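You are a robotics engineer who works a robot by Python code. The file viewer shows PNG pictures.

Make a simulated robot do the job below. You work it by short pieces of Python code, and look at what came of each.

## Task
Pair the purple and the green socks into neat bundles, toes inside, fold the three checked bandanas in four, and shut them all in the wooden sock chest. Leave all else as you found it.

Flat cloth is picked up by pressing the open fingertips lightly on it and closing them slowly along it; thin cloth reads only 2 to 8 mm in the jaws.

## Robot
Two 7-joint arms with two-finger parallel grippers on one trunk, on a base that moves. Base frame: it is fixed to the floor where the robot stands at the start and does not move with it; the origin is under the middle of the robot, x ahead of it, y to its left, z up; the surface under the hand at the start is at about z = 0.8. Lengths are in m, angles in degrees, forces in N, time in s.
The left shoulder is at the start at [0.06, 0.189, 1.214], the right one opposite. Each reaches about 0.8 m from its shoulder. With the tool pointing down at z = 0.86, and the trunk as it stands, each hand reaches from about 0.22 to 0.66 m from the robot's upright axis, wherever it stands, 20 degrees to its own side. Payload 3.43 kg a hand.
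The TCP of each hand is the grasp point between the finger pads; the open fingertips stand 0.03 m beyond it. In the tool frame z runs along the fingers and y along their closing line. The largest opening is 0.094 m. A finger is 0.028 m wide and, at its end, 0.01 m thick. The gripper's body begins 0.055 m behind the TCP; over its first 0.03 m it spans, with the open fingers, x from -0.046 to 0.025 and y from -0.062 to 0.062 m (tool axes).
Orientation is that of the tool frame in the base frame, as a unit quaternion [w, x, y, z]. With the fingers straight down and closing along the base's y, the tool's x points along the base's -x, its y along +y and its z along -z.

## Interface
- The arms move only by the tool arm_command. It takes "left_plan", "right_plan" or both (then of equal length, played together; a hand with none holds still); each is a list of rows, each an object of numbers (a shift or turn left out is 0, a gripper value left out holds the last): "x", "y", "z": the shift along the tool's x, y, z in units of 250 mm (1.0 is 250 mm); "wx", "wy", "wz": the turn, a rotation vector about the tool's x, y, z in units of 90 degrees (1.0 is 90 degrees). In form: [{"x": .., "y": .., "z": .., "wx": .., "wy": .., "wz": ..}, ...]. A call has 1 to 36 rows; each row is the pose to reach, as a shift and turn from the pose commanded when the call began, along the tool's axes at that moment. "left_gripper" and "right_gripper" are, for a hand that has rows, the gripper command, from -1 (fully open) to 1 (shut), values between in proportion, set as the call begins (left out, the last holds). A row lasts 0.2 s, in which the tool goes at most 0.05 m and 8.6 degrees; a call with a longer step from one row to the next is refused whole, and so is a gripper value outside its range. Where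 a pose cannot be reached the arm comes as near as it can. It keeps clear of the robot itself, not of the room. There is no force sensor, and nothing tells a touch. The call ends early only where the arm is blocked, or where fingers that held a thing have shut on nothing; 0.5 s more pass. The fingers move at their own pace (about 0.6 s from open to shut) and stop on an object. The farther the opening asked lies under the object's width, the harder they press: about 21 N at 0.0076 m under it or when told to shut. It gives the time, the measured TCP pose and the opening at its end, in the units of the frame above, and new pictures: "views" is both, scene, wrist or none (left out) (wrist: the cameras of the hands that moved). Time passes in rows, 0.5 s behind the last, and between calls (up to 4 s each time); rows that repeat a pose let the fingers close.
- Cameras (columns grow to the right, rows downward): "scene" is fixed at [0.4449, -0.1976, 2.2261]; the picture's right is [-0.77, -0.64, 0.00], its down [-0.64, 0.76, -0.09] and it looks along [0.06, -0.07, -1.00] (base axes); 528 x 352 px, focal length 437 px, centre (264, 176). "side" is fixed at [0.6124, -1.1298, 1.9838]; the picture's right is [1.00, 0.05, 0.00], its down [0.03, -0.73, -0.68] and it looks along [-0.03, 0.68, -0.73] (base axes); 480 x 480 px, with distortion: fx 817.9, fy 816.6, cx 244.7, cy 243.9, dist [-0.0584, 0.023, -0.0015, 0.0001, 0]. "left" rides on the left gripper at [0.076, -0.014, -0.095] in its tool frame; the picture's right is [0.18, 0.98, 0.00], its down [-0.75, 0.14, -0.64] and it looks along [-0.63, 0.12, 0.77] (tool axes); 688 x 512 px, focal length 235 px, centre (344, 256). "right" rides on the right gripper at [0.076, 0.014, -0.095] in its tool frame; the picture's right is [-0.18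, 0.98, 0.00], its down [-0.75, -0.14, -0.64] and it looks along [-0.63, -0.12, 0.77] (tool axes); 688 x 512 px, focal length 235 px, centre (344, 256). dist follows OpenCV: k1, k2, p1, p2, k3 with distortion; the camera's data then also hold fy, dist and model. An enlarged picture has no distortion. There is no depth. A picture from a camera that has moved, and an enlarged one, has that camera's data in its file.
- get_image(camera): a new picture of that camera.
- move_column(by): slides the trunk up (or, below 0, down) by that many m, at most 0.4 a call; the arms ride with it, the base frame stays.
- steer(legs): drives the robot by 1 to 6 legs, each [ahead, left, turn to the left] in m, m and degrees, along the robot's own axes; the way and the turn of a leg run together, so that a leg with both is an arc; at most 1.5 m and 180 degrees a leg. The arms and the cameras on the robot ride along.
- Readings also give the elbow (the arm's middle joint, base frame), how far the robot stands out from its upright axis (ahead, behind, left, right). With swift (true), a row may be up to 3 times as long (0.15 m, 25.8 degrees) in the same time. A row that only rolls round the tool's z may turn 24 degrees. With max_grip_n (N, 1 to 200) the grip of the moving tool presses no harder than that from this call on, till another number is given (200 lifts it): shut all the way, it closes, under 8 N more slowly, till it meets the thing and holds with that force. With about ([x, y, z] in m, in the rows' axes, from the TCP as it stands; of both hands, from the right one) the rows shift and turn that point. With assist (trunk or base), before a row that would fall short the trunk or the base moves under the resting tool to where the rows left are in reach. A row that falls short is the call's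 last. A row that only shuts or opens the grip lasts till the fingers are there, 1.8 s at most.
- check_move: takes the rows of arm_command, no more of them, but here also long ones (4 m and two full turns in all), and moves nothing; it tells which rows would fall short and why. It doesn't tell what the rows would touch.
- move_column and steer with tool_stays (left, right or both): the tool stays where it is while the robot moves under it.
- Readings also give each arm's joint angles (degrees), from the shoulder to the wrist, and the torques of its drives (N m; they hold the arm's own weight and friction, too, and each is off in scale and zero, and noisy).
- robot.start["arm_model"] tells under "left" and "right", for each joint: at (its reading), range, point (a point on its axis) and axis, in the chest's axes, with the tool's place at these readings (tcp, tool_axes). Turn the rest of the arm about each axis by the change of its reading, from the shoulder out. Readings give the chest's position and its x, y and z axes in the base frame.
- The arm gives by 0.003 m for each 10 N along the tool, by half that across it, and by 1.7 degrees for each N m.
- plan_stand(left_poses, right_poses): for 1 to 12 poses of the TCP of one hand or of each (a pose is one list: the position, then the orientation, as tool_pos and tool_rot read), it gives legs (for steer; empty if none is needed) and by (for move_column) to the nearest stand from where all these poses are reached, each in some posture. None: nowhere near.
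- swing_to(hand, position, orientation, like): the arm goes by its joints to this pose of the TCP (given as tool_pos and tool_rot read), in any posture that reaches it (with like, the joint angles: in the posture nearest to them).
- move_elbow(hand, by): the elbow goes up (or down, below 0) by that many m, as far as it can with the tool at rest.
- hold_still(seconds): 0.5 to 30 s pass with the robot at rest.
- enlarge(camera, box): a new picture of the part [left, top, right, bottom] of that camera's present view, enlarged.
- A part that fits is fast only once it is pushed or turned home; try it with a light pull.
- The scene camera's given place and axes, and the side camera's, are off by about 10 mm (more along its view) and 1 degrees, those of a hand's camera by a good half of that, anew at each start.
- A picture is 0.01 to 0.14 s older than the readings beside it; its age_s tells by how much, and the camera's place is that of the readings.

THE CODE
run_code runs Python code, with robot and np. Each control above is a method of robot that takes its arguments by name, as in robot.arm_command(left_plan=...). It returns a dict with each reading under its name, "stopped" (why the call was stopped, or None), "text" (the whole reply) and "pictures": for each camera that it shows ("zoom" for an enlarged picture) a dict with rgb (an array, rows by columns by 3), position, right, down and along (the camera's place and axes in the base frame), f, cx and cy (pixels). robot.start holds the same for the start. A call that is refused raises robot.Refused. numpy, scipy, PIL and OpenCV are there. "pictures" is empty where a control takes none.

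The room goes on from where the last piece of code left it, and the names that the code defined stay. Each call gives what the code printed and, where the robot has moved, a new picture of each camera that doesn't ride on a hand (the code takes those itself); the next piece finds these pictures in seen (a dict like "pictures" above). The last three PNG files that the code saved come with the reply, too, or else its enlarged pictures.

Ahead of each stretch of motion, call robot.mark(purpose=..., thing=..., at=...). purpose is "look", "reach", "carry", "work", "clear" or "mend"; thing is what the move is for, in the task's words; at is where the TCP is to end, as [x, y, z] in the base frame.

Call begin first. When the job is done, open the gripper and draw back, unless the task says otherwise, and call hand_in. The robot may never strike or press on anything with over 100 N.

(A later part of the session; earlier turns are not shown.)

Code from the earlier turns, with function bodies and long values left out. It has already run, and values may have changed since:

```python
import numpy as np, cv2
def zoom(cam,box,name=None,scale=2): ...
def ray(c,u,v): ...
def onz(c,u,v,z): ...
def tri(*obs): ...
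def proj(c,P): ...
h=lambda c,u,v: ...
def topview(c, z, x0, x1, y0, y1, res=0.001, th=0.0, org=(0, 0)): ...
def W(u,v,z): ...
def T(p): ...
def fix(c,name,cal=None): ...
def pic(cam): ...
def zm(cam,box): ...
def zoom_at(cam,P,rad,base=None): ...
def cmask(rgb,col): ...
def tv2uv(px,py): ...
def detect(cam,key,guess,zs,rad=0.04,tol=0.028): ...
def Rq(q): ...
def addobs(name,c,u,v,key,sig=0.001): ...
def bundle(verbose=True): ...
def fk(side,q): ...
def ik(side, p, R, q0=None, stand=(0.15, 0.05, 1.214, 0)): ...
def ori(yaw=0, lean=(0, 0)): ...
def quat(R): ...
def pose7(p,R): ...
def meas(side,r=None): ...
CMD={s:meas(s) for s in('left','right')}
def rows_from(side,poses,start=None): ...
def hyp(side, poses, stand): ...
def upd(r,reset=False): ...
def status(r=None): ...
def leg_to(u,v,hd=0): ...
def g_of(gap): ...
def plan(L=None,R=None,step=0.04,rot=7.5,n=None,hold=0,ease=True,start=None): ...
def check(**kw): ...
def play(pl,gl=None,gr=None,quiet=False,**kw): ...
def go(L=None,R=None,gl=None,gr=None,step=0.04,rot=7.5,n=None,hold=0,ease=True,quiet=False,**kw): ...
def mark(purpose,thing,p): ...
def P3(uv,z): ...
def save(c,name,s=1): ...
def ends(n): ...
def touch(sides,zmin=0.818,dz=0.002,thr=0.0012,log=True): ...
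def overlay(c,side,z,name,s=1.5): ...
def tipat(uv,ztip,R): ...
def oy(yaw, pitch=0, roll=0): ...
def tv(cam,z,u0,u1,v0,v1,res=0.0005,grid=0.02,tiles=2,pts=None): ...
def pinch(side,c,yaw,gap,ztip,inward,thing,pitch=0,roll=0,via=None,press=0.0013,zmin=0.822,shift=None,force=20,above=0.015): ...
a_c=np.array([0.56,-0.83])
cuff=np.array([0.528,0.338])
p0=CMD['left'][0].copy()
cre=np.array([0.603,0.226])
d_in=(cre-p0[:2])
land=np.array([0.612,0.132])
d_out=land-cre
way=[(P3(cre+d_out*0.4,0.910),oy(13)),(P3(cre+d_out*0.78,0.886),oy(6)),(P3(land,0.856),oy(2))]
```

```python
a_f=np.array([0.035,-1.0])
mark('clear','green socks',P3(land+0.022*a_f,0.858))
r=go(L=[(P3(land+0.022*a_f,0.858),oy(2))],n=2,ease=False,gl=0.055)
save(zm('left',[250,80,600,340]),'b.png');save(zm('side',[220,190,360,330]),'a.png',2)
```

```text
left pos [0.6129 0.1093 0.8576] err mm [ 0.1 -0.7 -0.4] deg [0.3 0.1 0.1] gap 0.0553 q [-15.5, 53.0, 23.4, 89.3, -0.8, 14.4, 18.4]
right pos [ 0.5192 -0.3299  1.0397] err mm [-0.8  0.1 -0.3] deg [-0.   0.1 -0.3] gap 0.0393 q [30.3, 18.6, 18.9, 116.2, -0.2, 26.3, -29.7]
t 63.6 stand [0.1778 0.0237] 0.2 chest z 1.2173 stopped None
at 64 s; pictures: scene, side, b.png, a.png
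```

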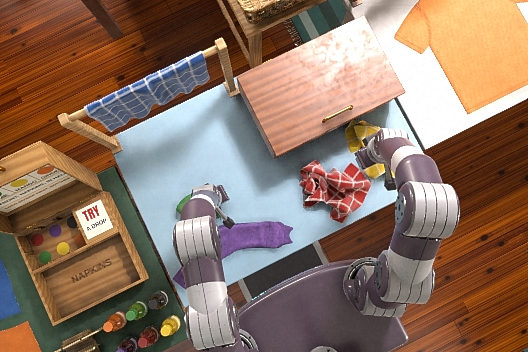

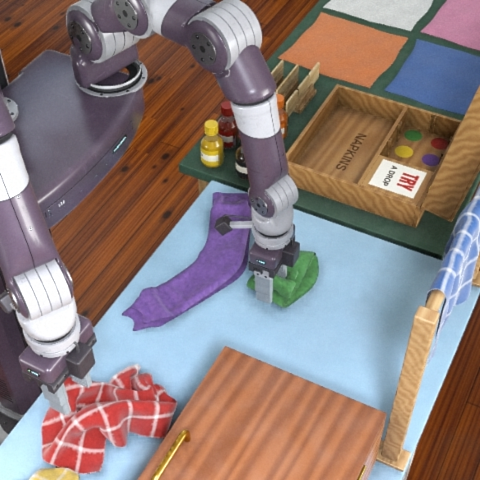

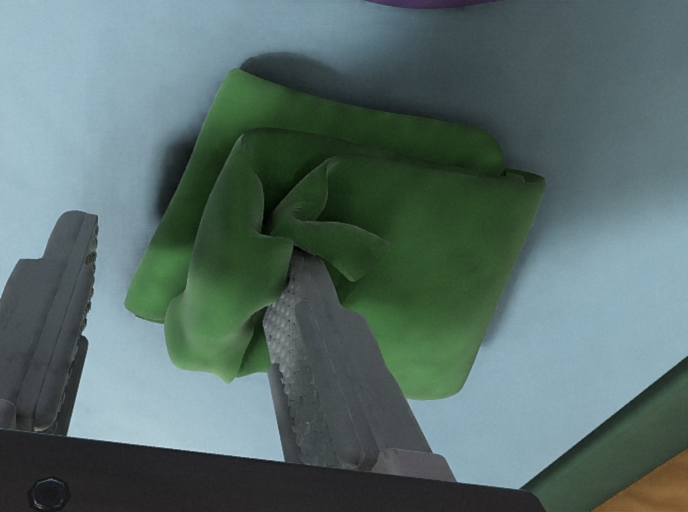

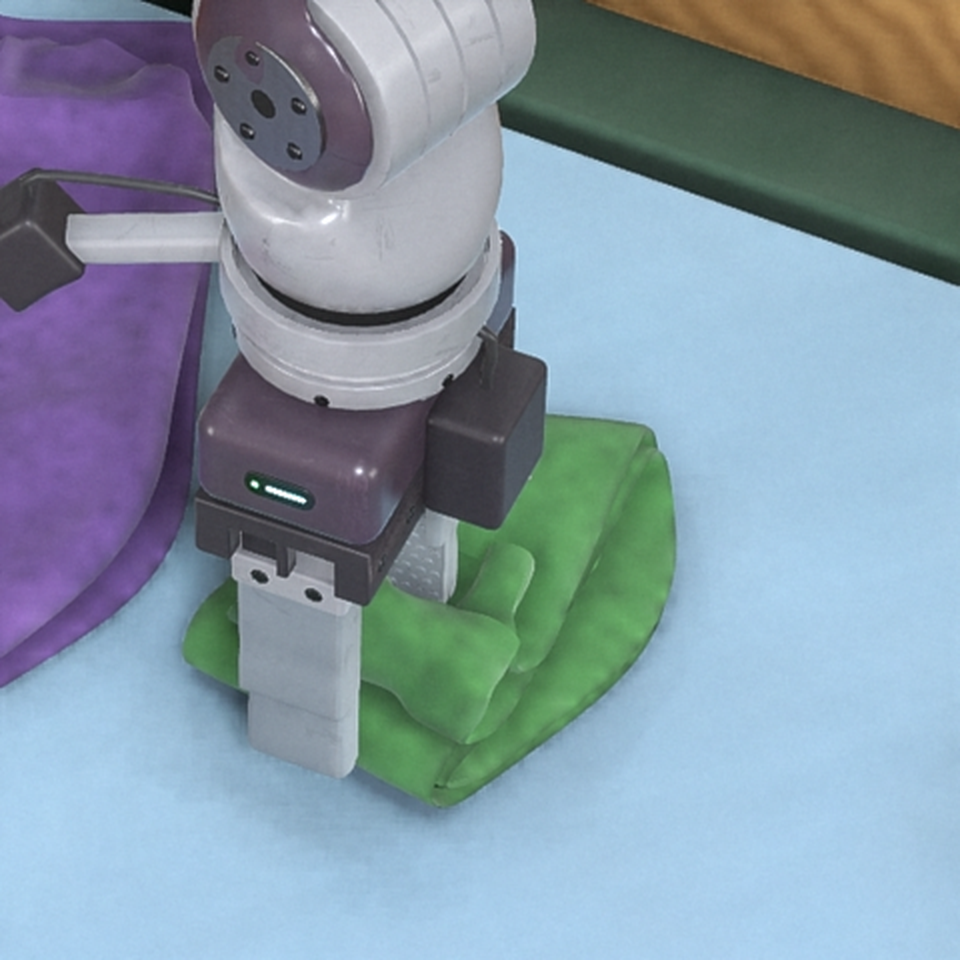

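```python
p0=CMD['left'][0].copy()
mark('work','green socks',P3(p0[:2]+0.06*a_f,0.855))
r=go(L=[(P3(p0[:2]+0.03*a_f,0.857),oy(2)),(P3(p0[:2]+0.06*a_f,0.854),oy(0))],step=0.015)
save(zm('left',[290,80,640,340]),'b.png');save(zm('side',[200,210,340,350]),'a.png',2)
```

```text
left pos [0.6147 0.05   0.8537] err mm [-0.1  0.  -0.3] deg [ 0.4 -0.   0.2] gap 0.0551 q [-23.4, 56.2, 21.4, 84.3, -0.7, 18.1, 24.2]
right pos [ 0.5191 -0.33    1.0397] err mm [-0.9 -0.  -0.3] deg [-0.   0.1 -0.3] gap 0.0393 q [30.3, 18.5, 18.9, 116.2, -0.2, 26.3, -29.7]
t 65.3 stand [0.1778 0.0237] 0.2 chest z 1.2171 stopped None
at 65 s; pictures: scene, side, b.png, a.png
```

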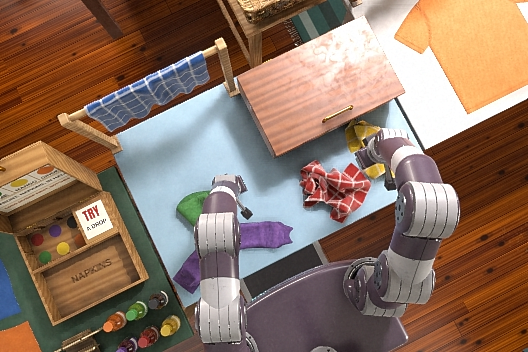

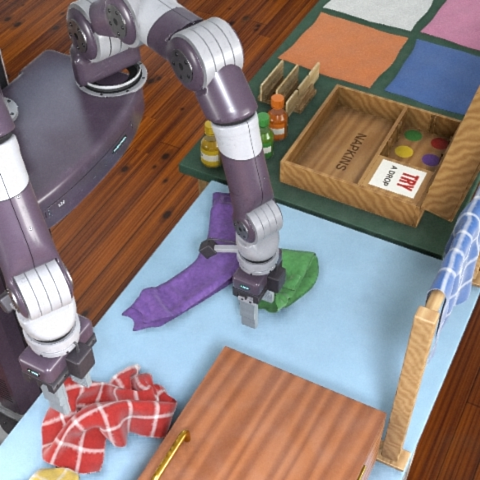

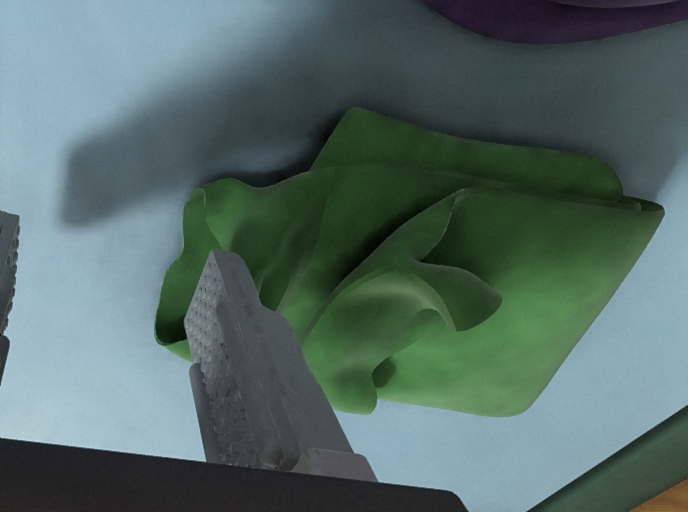

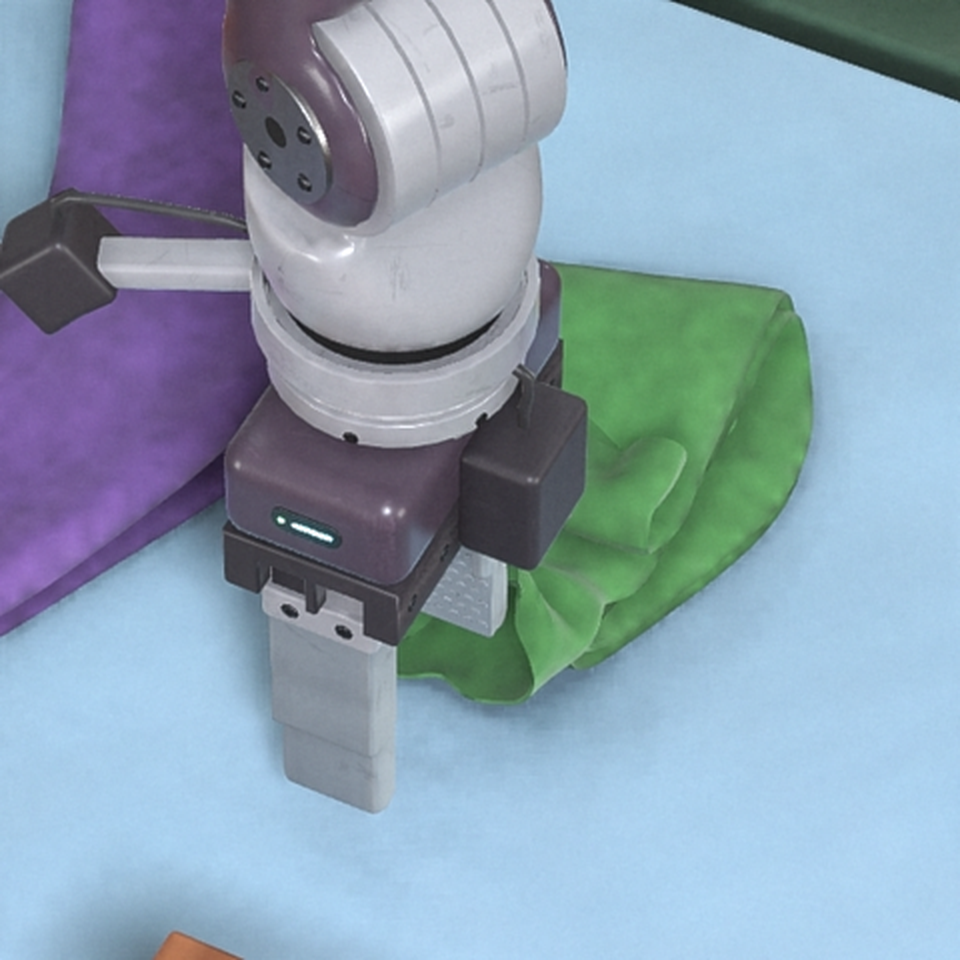

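```python
save(tv('left',0.825,0.53,0.71,0.03,0.25,0.00025),'a.png')
c=zm('left',[290,80,640,340]);s_=zm('side',[200,210,340,350])
print(T(tri((c,375,408),h(s_,655,550))[0]),T(tri((c,392,372),h(s_,683,452))[0]),T(tri((c,525,412),h(s_,790,292))[0]))
save(zm('side',[250,230,330,310]),'b.png',1.5)
save(zm('left',[430,140,570,300]),'c.png',1.5)
```

```text
[0.6505 0.1446 0.8245] [0.645  0.1697 0.8148] [0.6496 0.2292 0.8226]
at 65 s; pictures: a.png, b.png, c.png
```

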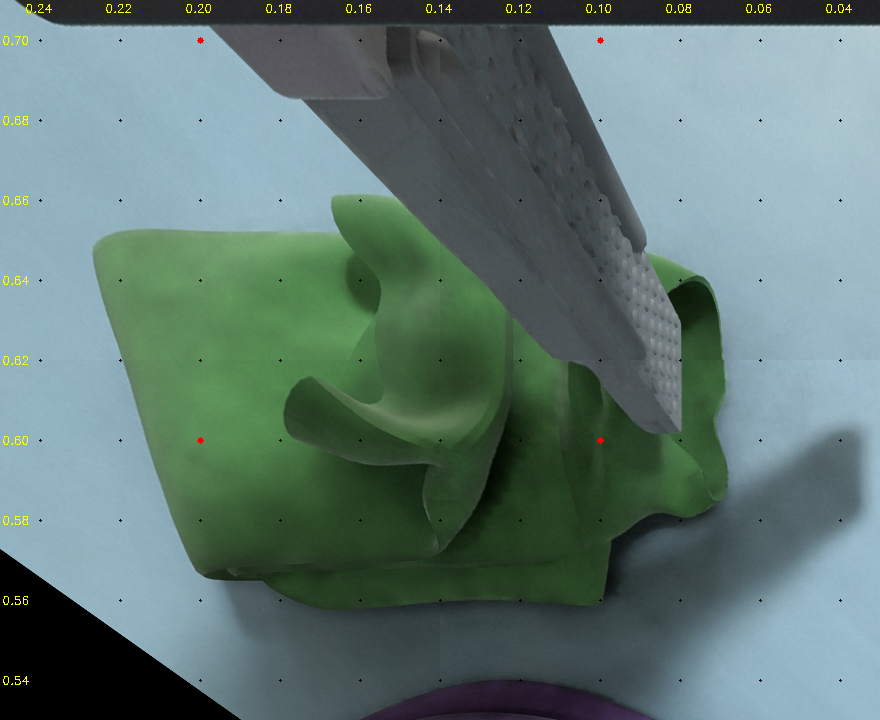

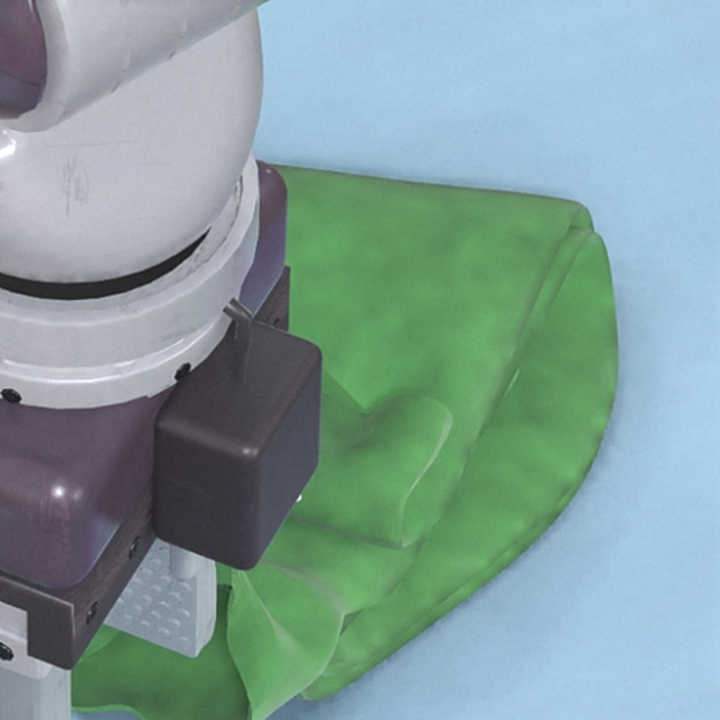

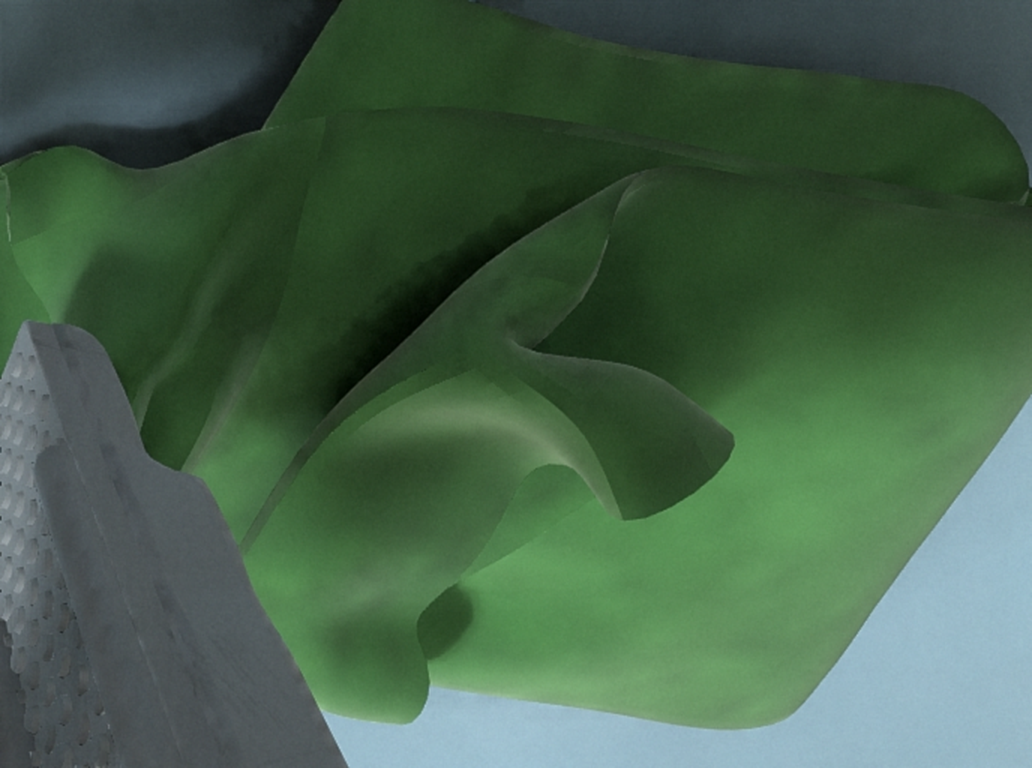

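```python
p0=CMD['left'][0].copy();Rs=oy(0);a_f=np.array([0,-1.])
c0=np.array([0.617,0.183])+0.0275*a_f
mark('work','green socks',P3(c0+0.115*a_f,0.855))
way=[(p0+[0,0.004,0.03],Rs),(P3(c0+0.008*a_f,0.888),Rs),(P3(c0,0.859),Rs),(P3(c0+0.02*a_f,0.8575),Rs),(P3(c0+0.07*a_f,0.8575),Rs),(P3(c0+0.115*a_f,0.855),Rs)]
def chain(*parts):
    CM=dict(CMD);out={}
    for kw in parts:
        pl=plan(start=CM,**kw);n=len(next(iter(pl.values())));n0=len(next(iter(out.values()))) if out else 0
        for s in ('left','right'):
            if s in pl:
                out.setdefault(s,[CM[s]]*n0);out[s]=out[s]+pl[s];CM[s]=pl[s][-1]
            elif s in out: out[s]=out[s]+[CM[s]]*n
    return out
r=play(chain(dict(L=way[:3],step=0.03),dict(L=way[3:],step=0.018)))
save(zm('left',[290,80,640,340]),'b.png');save(zm('side',[200,210,340,350]),'a.png',2)
```

```text
left pos [0.617  0.0411 0.8547] err mm [ 0.   0.6 -0.3] deg [0.2 0.  0.2] gap 0.0553 q [-24.4, 56.2, 22.0, 82.5, -0.5, 19.4, 25.0]
right pos [ 0.5191 -0.33    1.0397] err mm [-0.9 -0.  -0.3] deg [-0.   0.1 -0.3] gap 0.0393 q [30.3, 18.6, 18.9, 116.2, -0.2, 26.3, -29.7]
t 69.4 stand [0.1778 0.0237] 0.2 chest z 1.2171 stopped None
at 69 s; pictures: scene, side, b.png, a.png
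```

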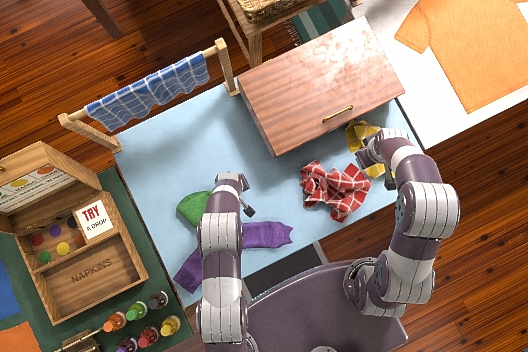

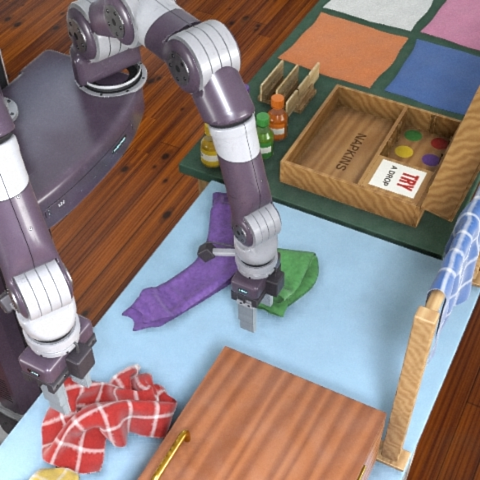

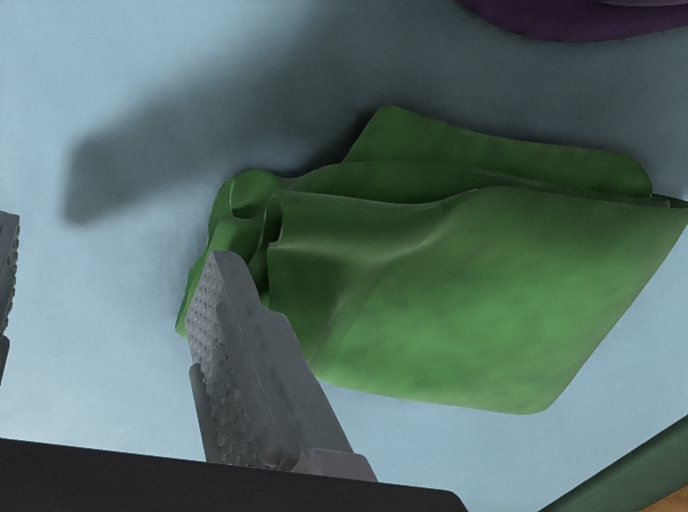

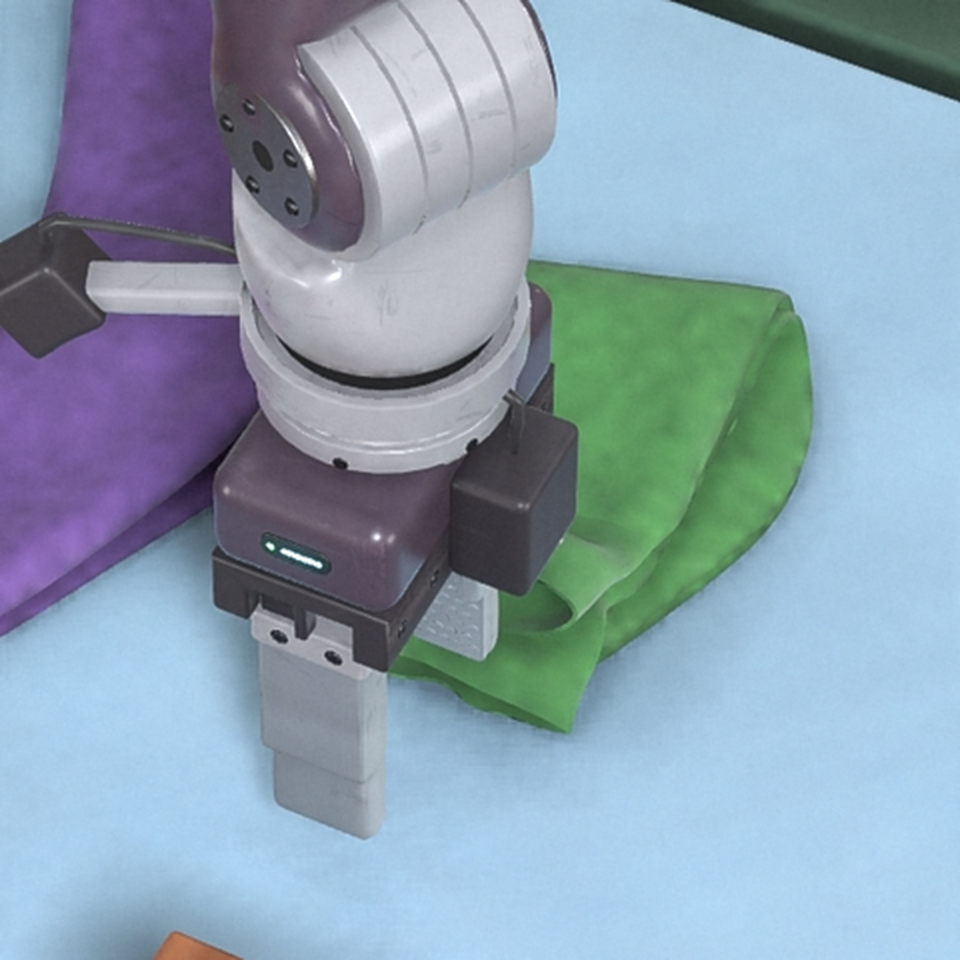

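```python
p0=CMD['left'][0].copy()
kw=dict(L=[(p0+[-0.01,-0.02,0.03],oy(-3)),(np.array([0.50,-0.02,0.89]),oy(-16)),(np.array([0.43,-0.03,0.868]),oy(-25))])
if 'every row' in check(**kw):
    mark('reach','purple socks',[0.43,-0.03,0.868])
    go(**kw,gl=0.04)
    save(tv('left',0.805,0.36,0.56,-0.10,0.16,0.0003),'a.png')
    save(tv('scene',0.805,0.35,0.72,-0.12,0.36,0.0005),'b.png')
    save(zm('side',[190,170,350,330]),'c.png',2)
```

```text
7 rows: every row is in reach
left pos [ 0.4297 -0.03    0.8675] err mm [-0.3  0.  -0.5] deg [-0.  -0.1 -0. ] gap 0.0402 q [-51.5, 40.5, 35.8, 101.9, -4.6, 1.8, 31.0]
right pos [ 0.5192 -0.33    1.0397] err mm [-0.8  0.  -0.3] deg [-0.   0.1 -0.3] gap 0.0393 q [30.1, 18.6, 18.9, 116.1, -0.3, 26.4, -29.5]
t 71.3 stand [0.1778 0.0237] 0.2 chest z 1.2173 stopped None
at 71 s; pictures: scene, side, a.png, b.png, c.png
```

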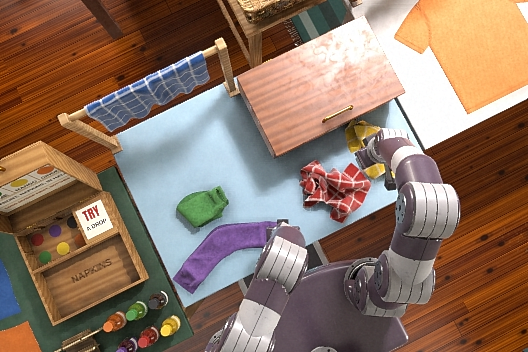

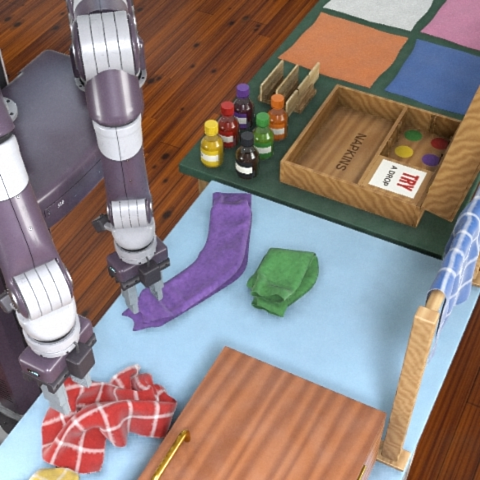

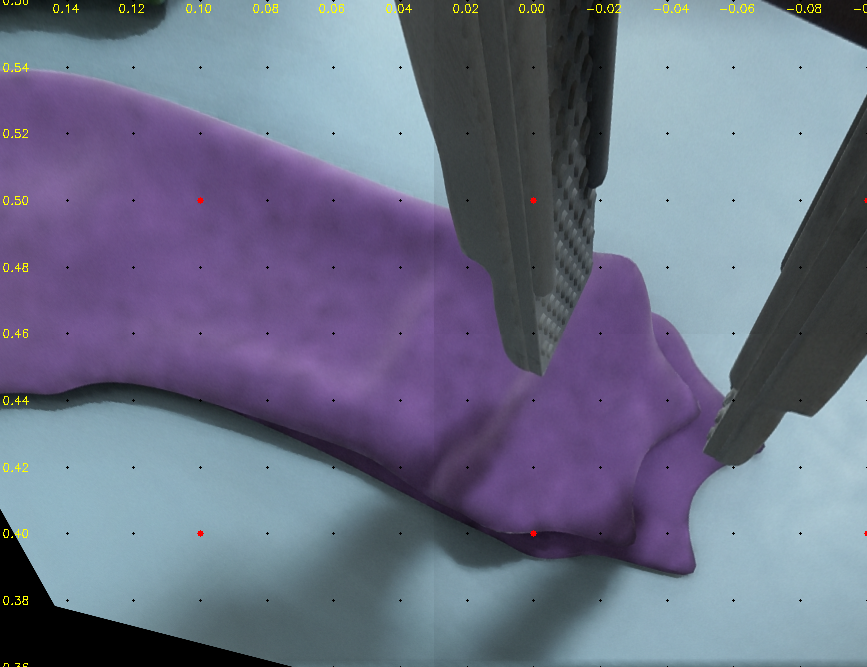

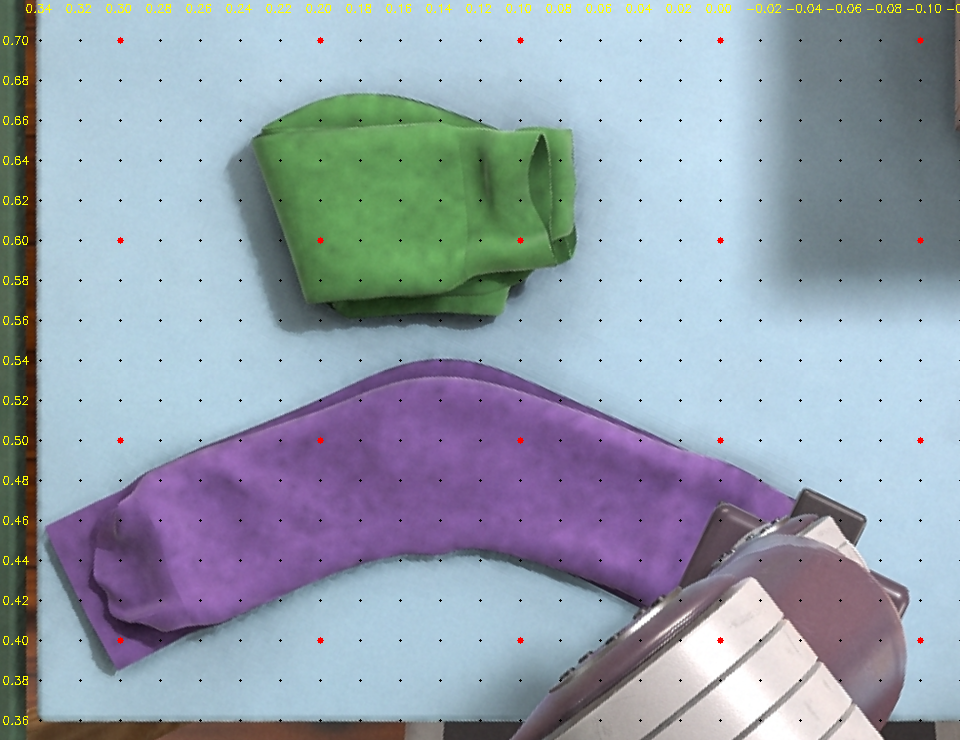

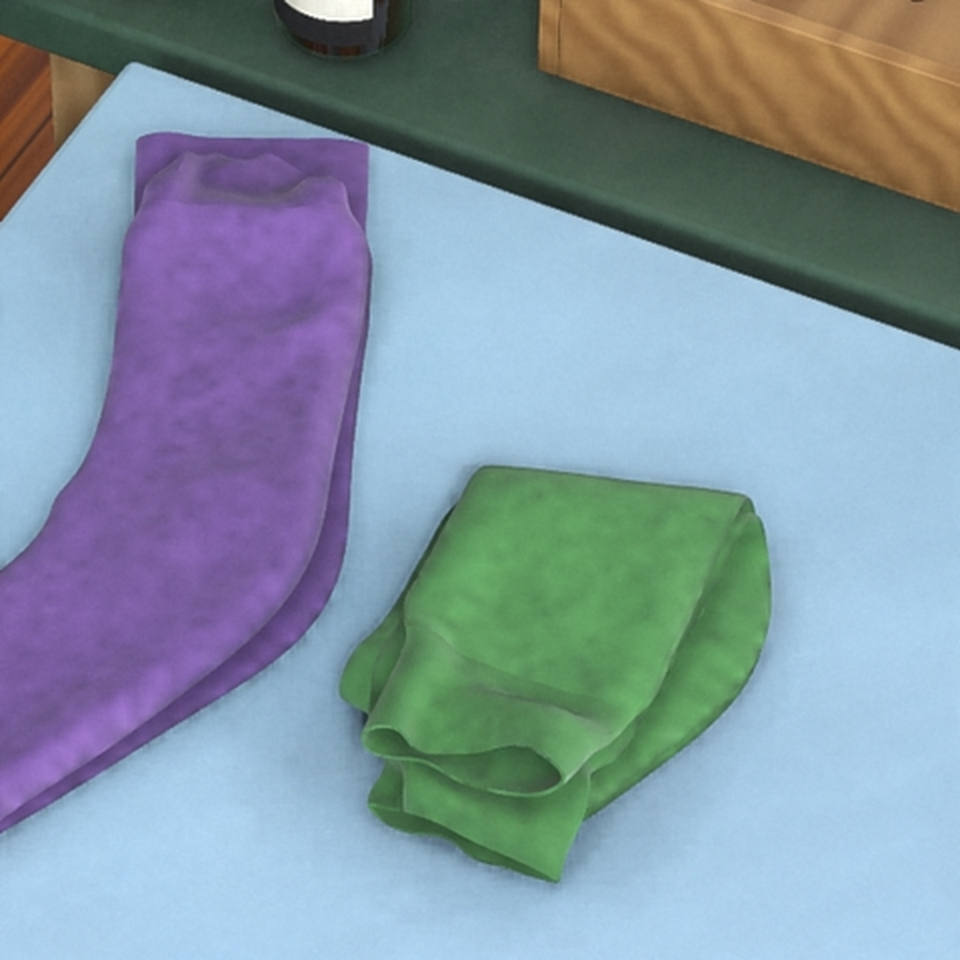

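```python
a_t=np.array([0.43,0.903]);toe=np.array([0.408,-0.0585]);c=toe+0.044*a_t
for roll in (3,2,0):
    R=oy(-25,0,roll)
    if 'every row' in check(L=[(tipat(c,0.815,R),R),(tipat(c,0.7995,R),R),(tipat(c+0.018*a_t,0.7995,R),R)],step=0.01): break
print(roll)
r=pinch('left',c,-25,0.042,0.7995,a_t,'purple socks',roll=roll,press=0.0016,above=0.02)
save(zm('left',[200,90,500,320]),'b.png');save(zm('side',[110,250,230,370]),'a.png',1.5)
```

```text
7 rows: every row is in reach
3
first touch err 1.7
left pos [ 0.4331 -0.0042  0.8316] err mm [-0.9 -0.2  2. ] deg [-0.1 -0.2 -0. ] gap 0.006 q [-49.6, 34.2, 58.8, 83.8, -34.3, 4.9, 58.7]
right pos [ 0.5186 -0.3302  1.0398] err mm [-1.4 -0.2 -0.2] deg [-0.   0.1 -0.3] gap 0.0393 q [30.1, 20.9, 14.7, 118.6, -0.3, 25.9, -29.5]
t 73.7 stand [0.1778 0.0237] 0.2 chest z 1.2166 stopped None
at 74 s; pictures: scene, side, b.png, a.png
```

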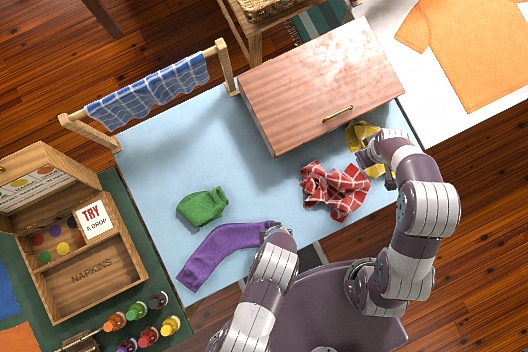

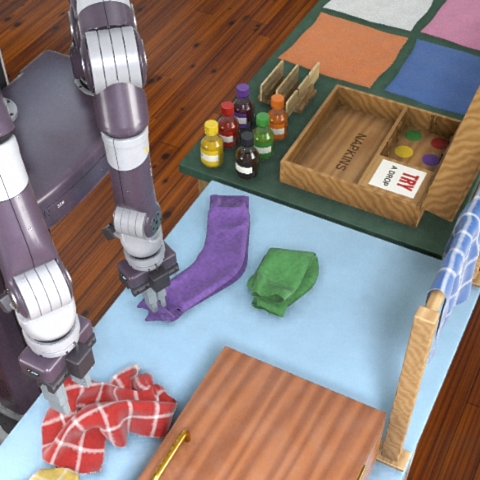

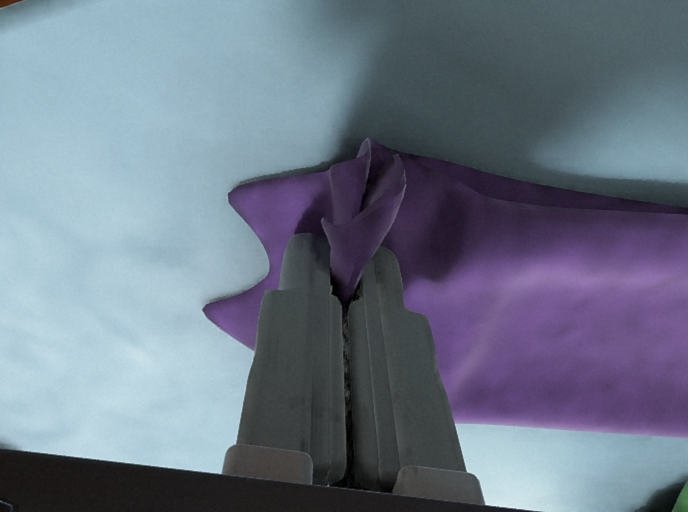

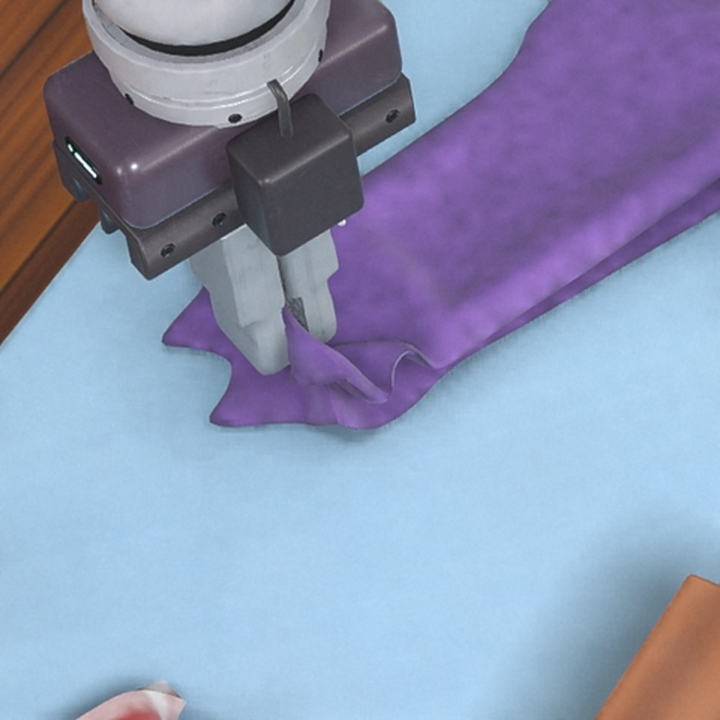

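```python
p0=CMD['left'][0].copy()
cre=np.array([0.463,0.062]);d_in=(cre-p0[:2]);land=np.array([0.478,0.126]);d_out=land-cre
way=[(P3(p0[:2]+d_in*0.15,0.864),oy(-24)),(P3(p0[:2]+d_in*0.55,0.892),oy(-21)),(P3(cre,0.902),oy(-17)),(P3(cre+d_out*0.45,0.894),oy(-14)),(P3(cre+d_out*0.85,0.870),oy(-11)),(P3(land,0.847),oy(-10))]
if 'every row' in check(L=way,step=0.02):
    mark('work','purple socks',P3(land,0.847))
    r=go(L=way,step=0.02)
    save(zm('left',[150,50,550,350]),'b.png');save(zm('side',[140,190,290,340]),'a.png',2)
```

```text
12 rows: every row is in reach
left pos [0.4784 0.1265 0.8471] err mm [0.4 0.5 0.1] deg [ 0.1  0.1 -0.2] gap 0.0055 q [-19.6, 23.7, 67.8, 88.5, -35.6, 0.1, 45.0]
right pos [ 0.5191 -0.33    1.0398] err mm [-0.9 -0.  -0.2] deg [-0.   0.1 -0.3] gap 0.0393 q [30.2, 20.9, 14.7, 118.6, -0.2, 25.8, -29.7]
t 76.5 stand [0.1778 0.0237] 0.2 chest z 1.2164 stopped None
at 77 s; pictures: scene, side, b.png, a.png
```

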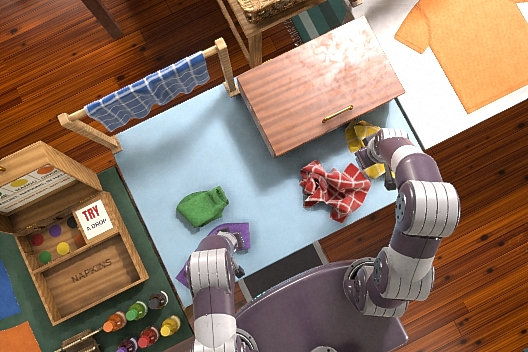

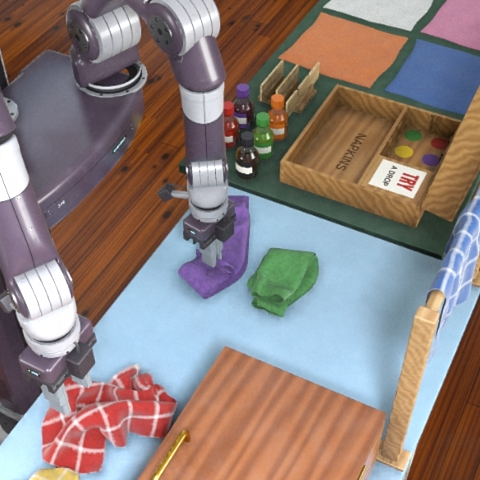

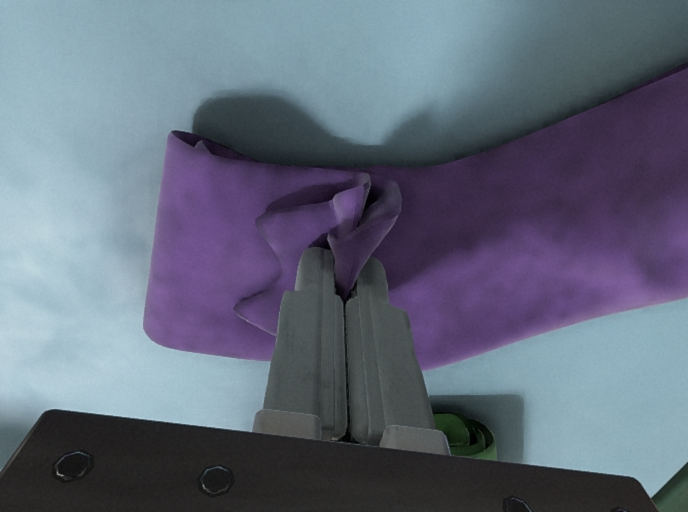

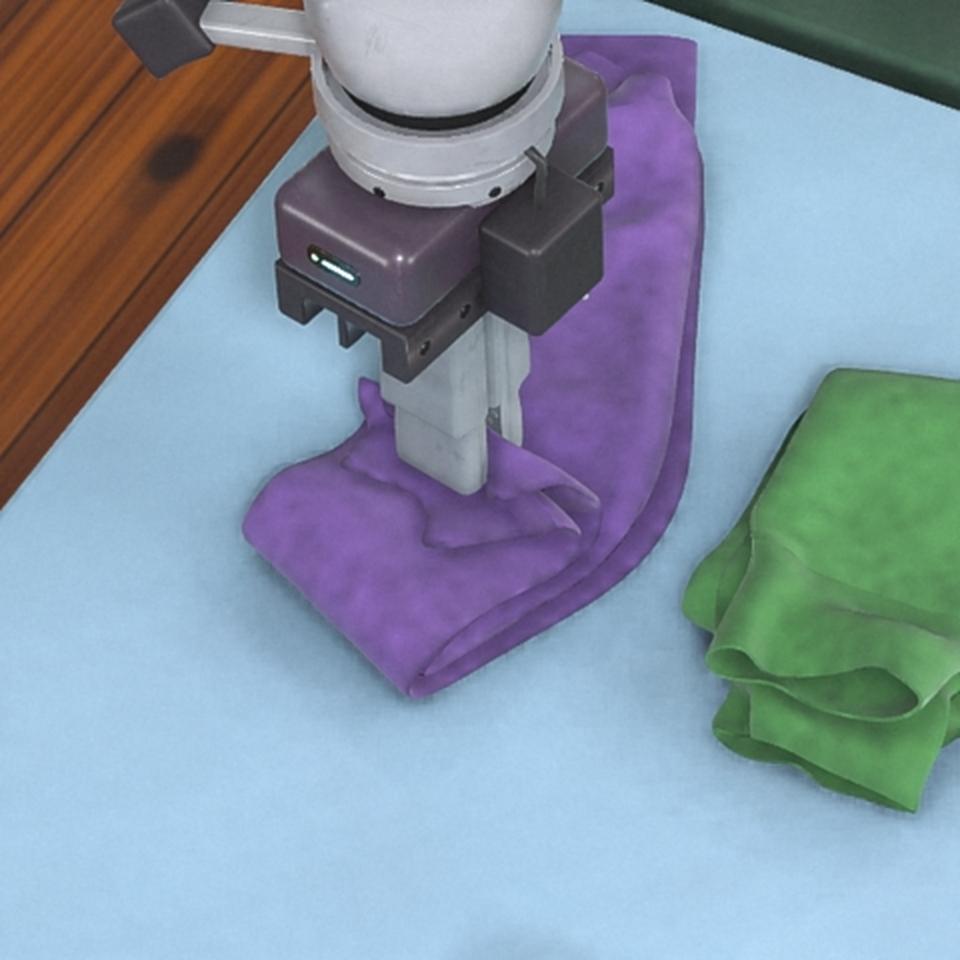

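```python
a_f=np.array([0.174,0.985]);Rs=oy(-10)
r=go(L=[(P3(land+0.003*a_f,0.850),Rs)],n=1,gl=0.048,quiet=True)
save(zm('left',[150,80,500,340]),'c.png')
way=[(P3(land+0.008*a_f,0.8462),Rs),(P3(land+0.04*a_f,0.846),Rs),(P3(land+0.085*a_f,0.845),oy(-6))]
r=go(L=way,step=0.016)
save(zm('left',[50,50,450,350]),'b.png');save(zm('side',[140,190,290,340]),'a.png',2)
```

```text
left pos [0.4923 0.2106 0.8453] err mm [-0.5  0.8  0.3] deg [-0.1 -0.4  0.1] gap 0.0478 q [-0.4, 22.8, 69.8, 87.1, -41.9, -0.1, 36.5]
right pos [ 0.519  -0.3298  1.0399] err mm [-1.   0.2 -0.1] deg [-0.   0.1 -0.3] gap 0.0393 q [30.2, 20.9, 14.7, 118.6, -0.2, 25.8, -29.7]
t 79.6 stand [0.1778 0.0237] 0.2 chest z 1.2164 stopped None
at 80 s; pictures: scene, side, c.png, b.png, a.png
```

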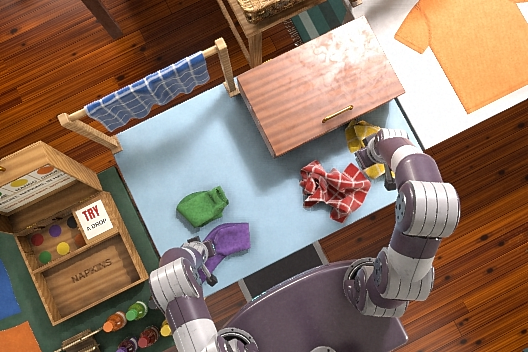

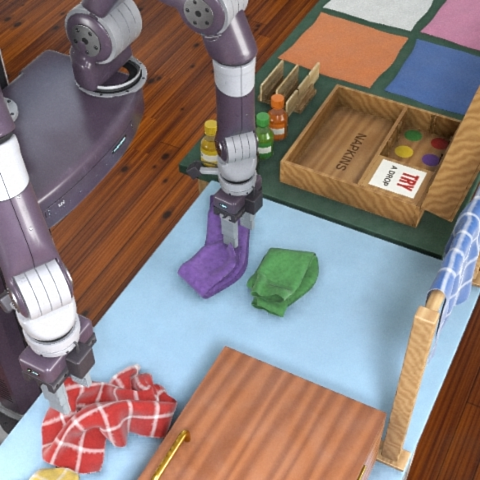

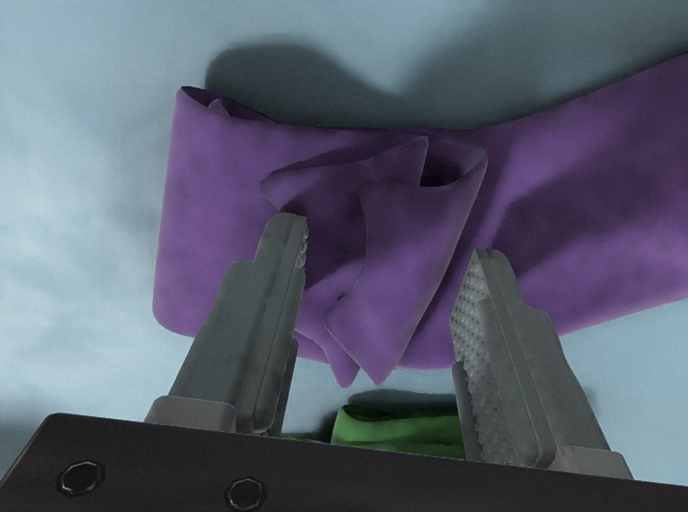

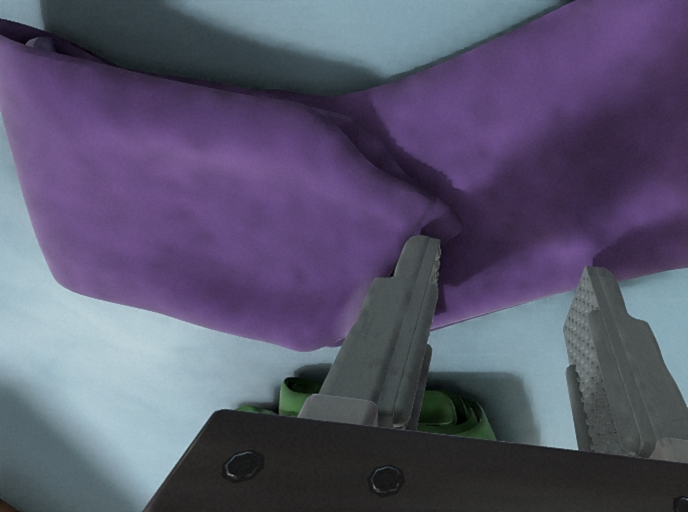

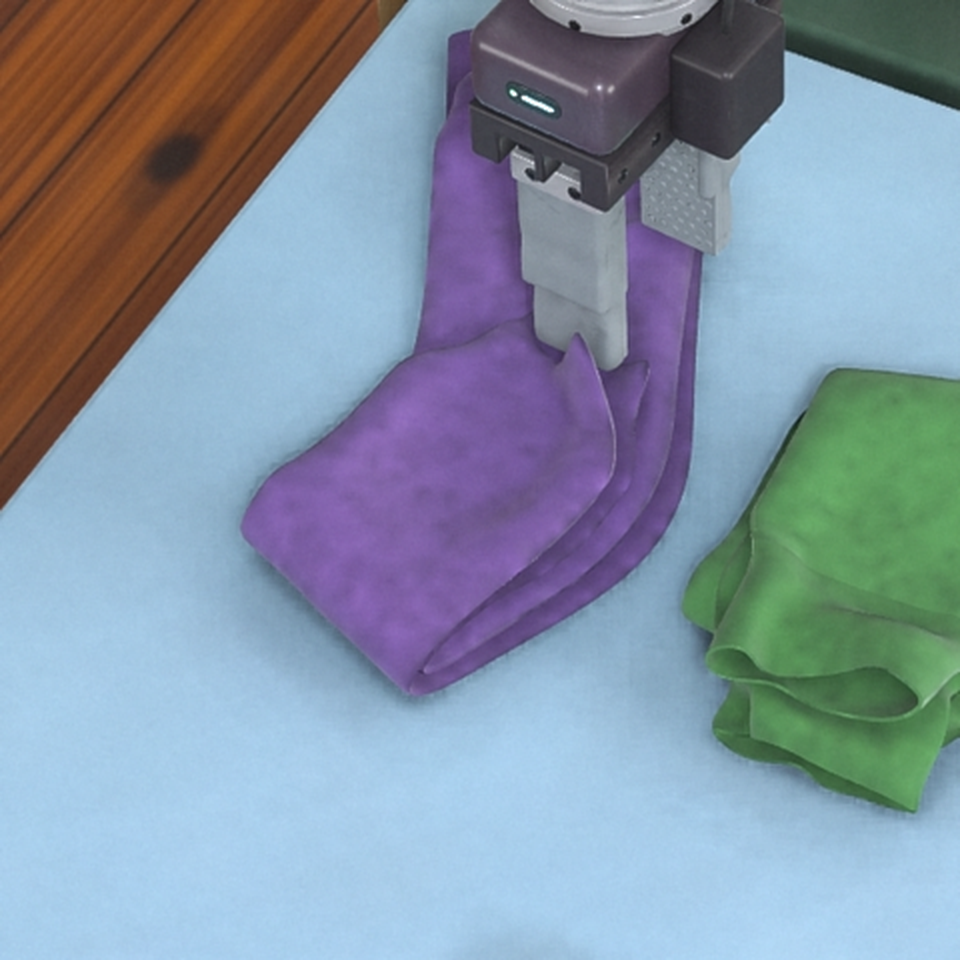

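```python
p0=CMD['left'][0].copy()
mark('reach','purple socks',[0.435,0.28,0.875])
kw=dict(L=[(p0+[-0.003,0.012,0.02],oy(-3)),(np.array([0.46,0.255,0.88]),oy(10)),(np.array([0.435,0.275,0.875]),oy(24))])
if 'every row' in check(**kw):
    r=go(**kw,gl=0.042)
    save(tv('left',0.807,0.36,0.58,0.06,0.44,0.0004),'a.png');save(zm('side',[150,140,300,310]),'b.png',2)
    s_=pic('side');sc=pic('scene');print('bottle',T(tri((s_,249,135),(sc,157,299))[0]))
```

```text
6 rows: every row is in reach
left pos [0.4347 0.2756 0.8742] err mm [-0.3  0.6 -0.8] deg [-0.2 -0.2 -0.1] gap 0.0419 q [17.8, 4.8, 81.6, 93.9, -35.1, -0.5, 41.1]
right pos [ 0.5192 -0.3293  1.04  ] err mm [-0.8  0.7  0. ] deg [-0.1  0.1 -0.3] gap 0.0393 q [30.2, 20.9, 14.7, 118.5, -0.2, 25.9, -29.6]
t 81.7 stand [0.1778 0.0237] 0.2 chest z 1.2164 stopped None
bottle [0.4297 0.3745 0.9218]
at 82 s; pictures: scene, side, a.png, b.png
```

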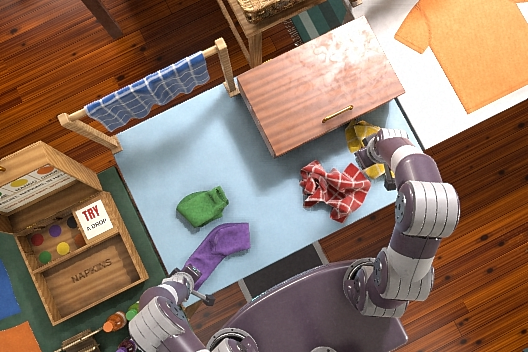

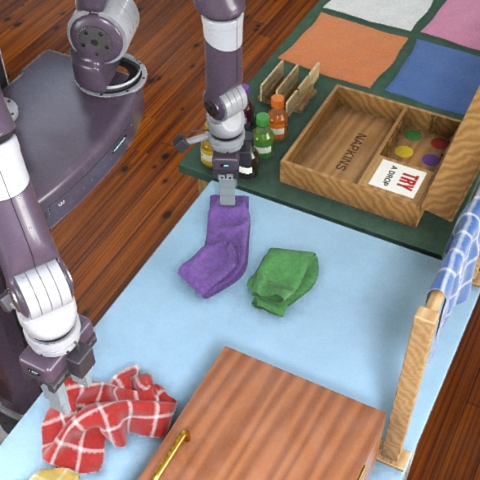

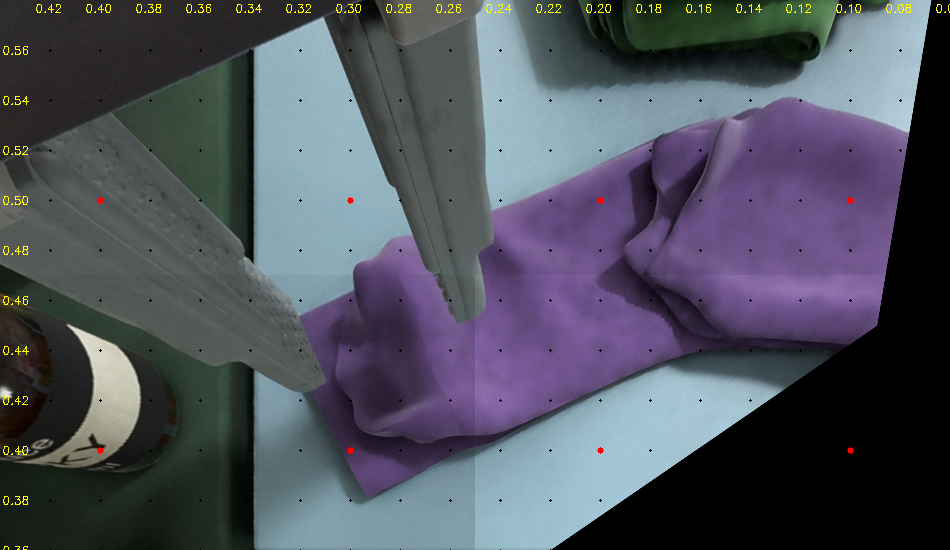

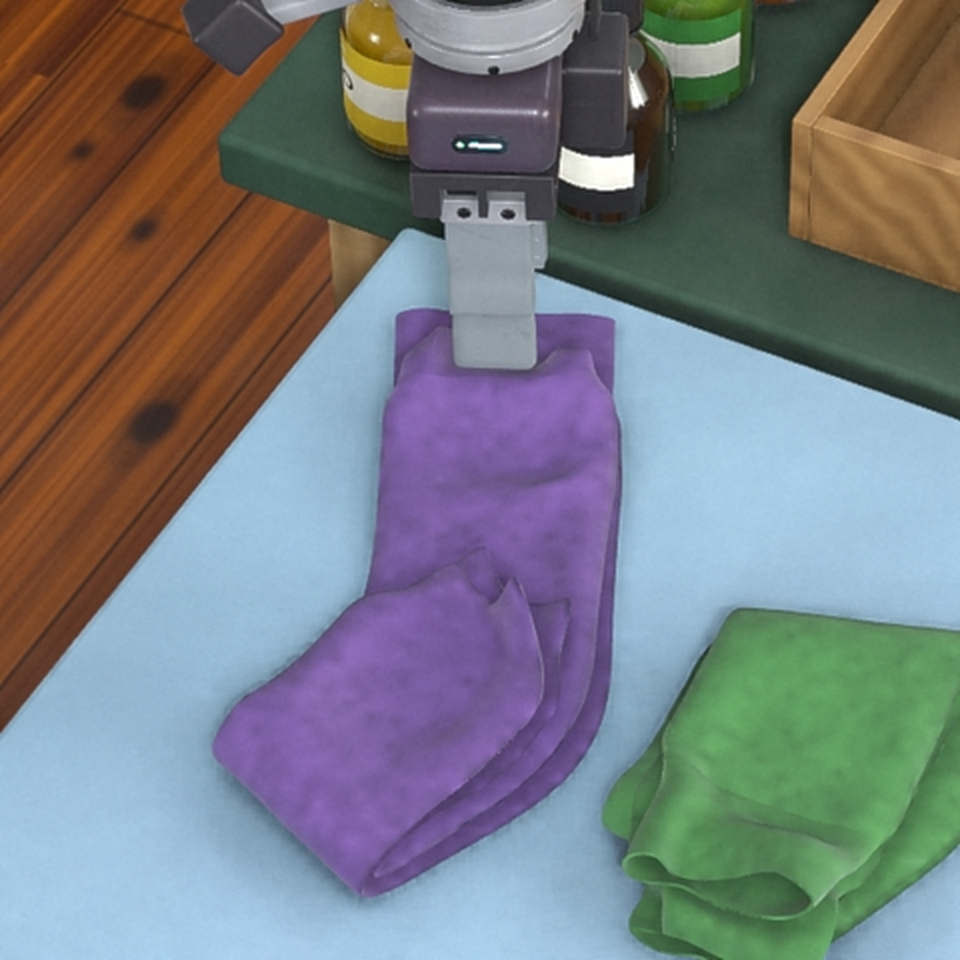

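```python
a_c=np.array([0.43,-0.903]);cuff=np.array([0.4165,0.311]);c=cuff+0.036*a_c
r=pinch('left',c,25,0.042,0.8000,a_c,'purple socks',press=0.002,above=0.02)
save(zm('left',[200,90,500,320]),'b.png');save(zm('side',[170,160,290,280]),'a.png',1.5)
```

```text
first touch err 2.0
left pos [0.4386 0.2632 0.8319] err mm [-1.1  1.   1.9] deg [ 0.4 -0.2 -0. ] gap 0.0079 q [13.7, 8.1, 93.8, 77.5, -31.3, 0.5, 42.5]
right pos [ 0.5183 -0.3294  1.0399] err mm [-1.7  0.6 -0.1] deg [-0.1  0.1 -0.3] gap 0.0393 q [30.2, 20.9, 14.7, 118.5, -0.2, 25.9, -29.6]
t 84.1 stand [0.1778 0.0237] 0.2 chest z 1.2164 stopped None
at 84 s; pictures: scene, side, b.png, a.png
```

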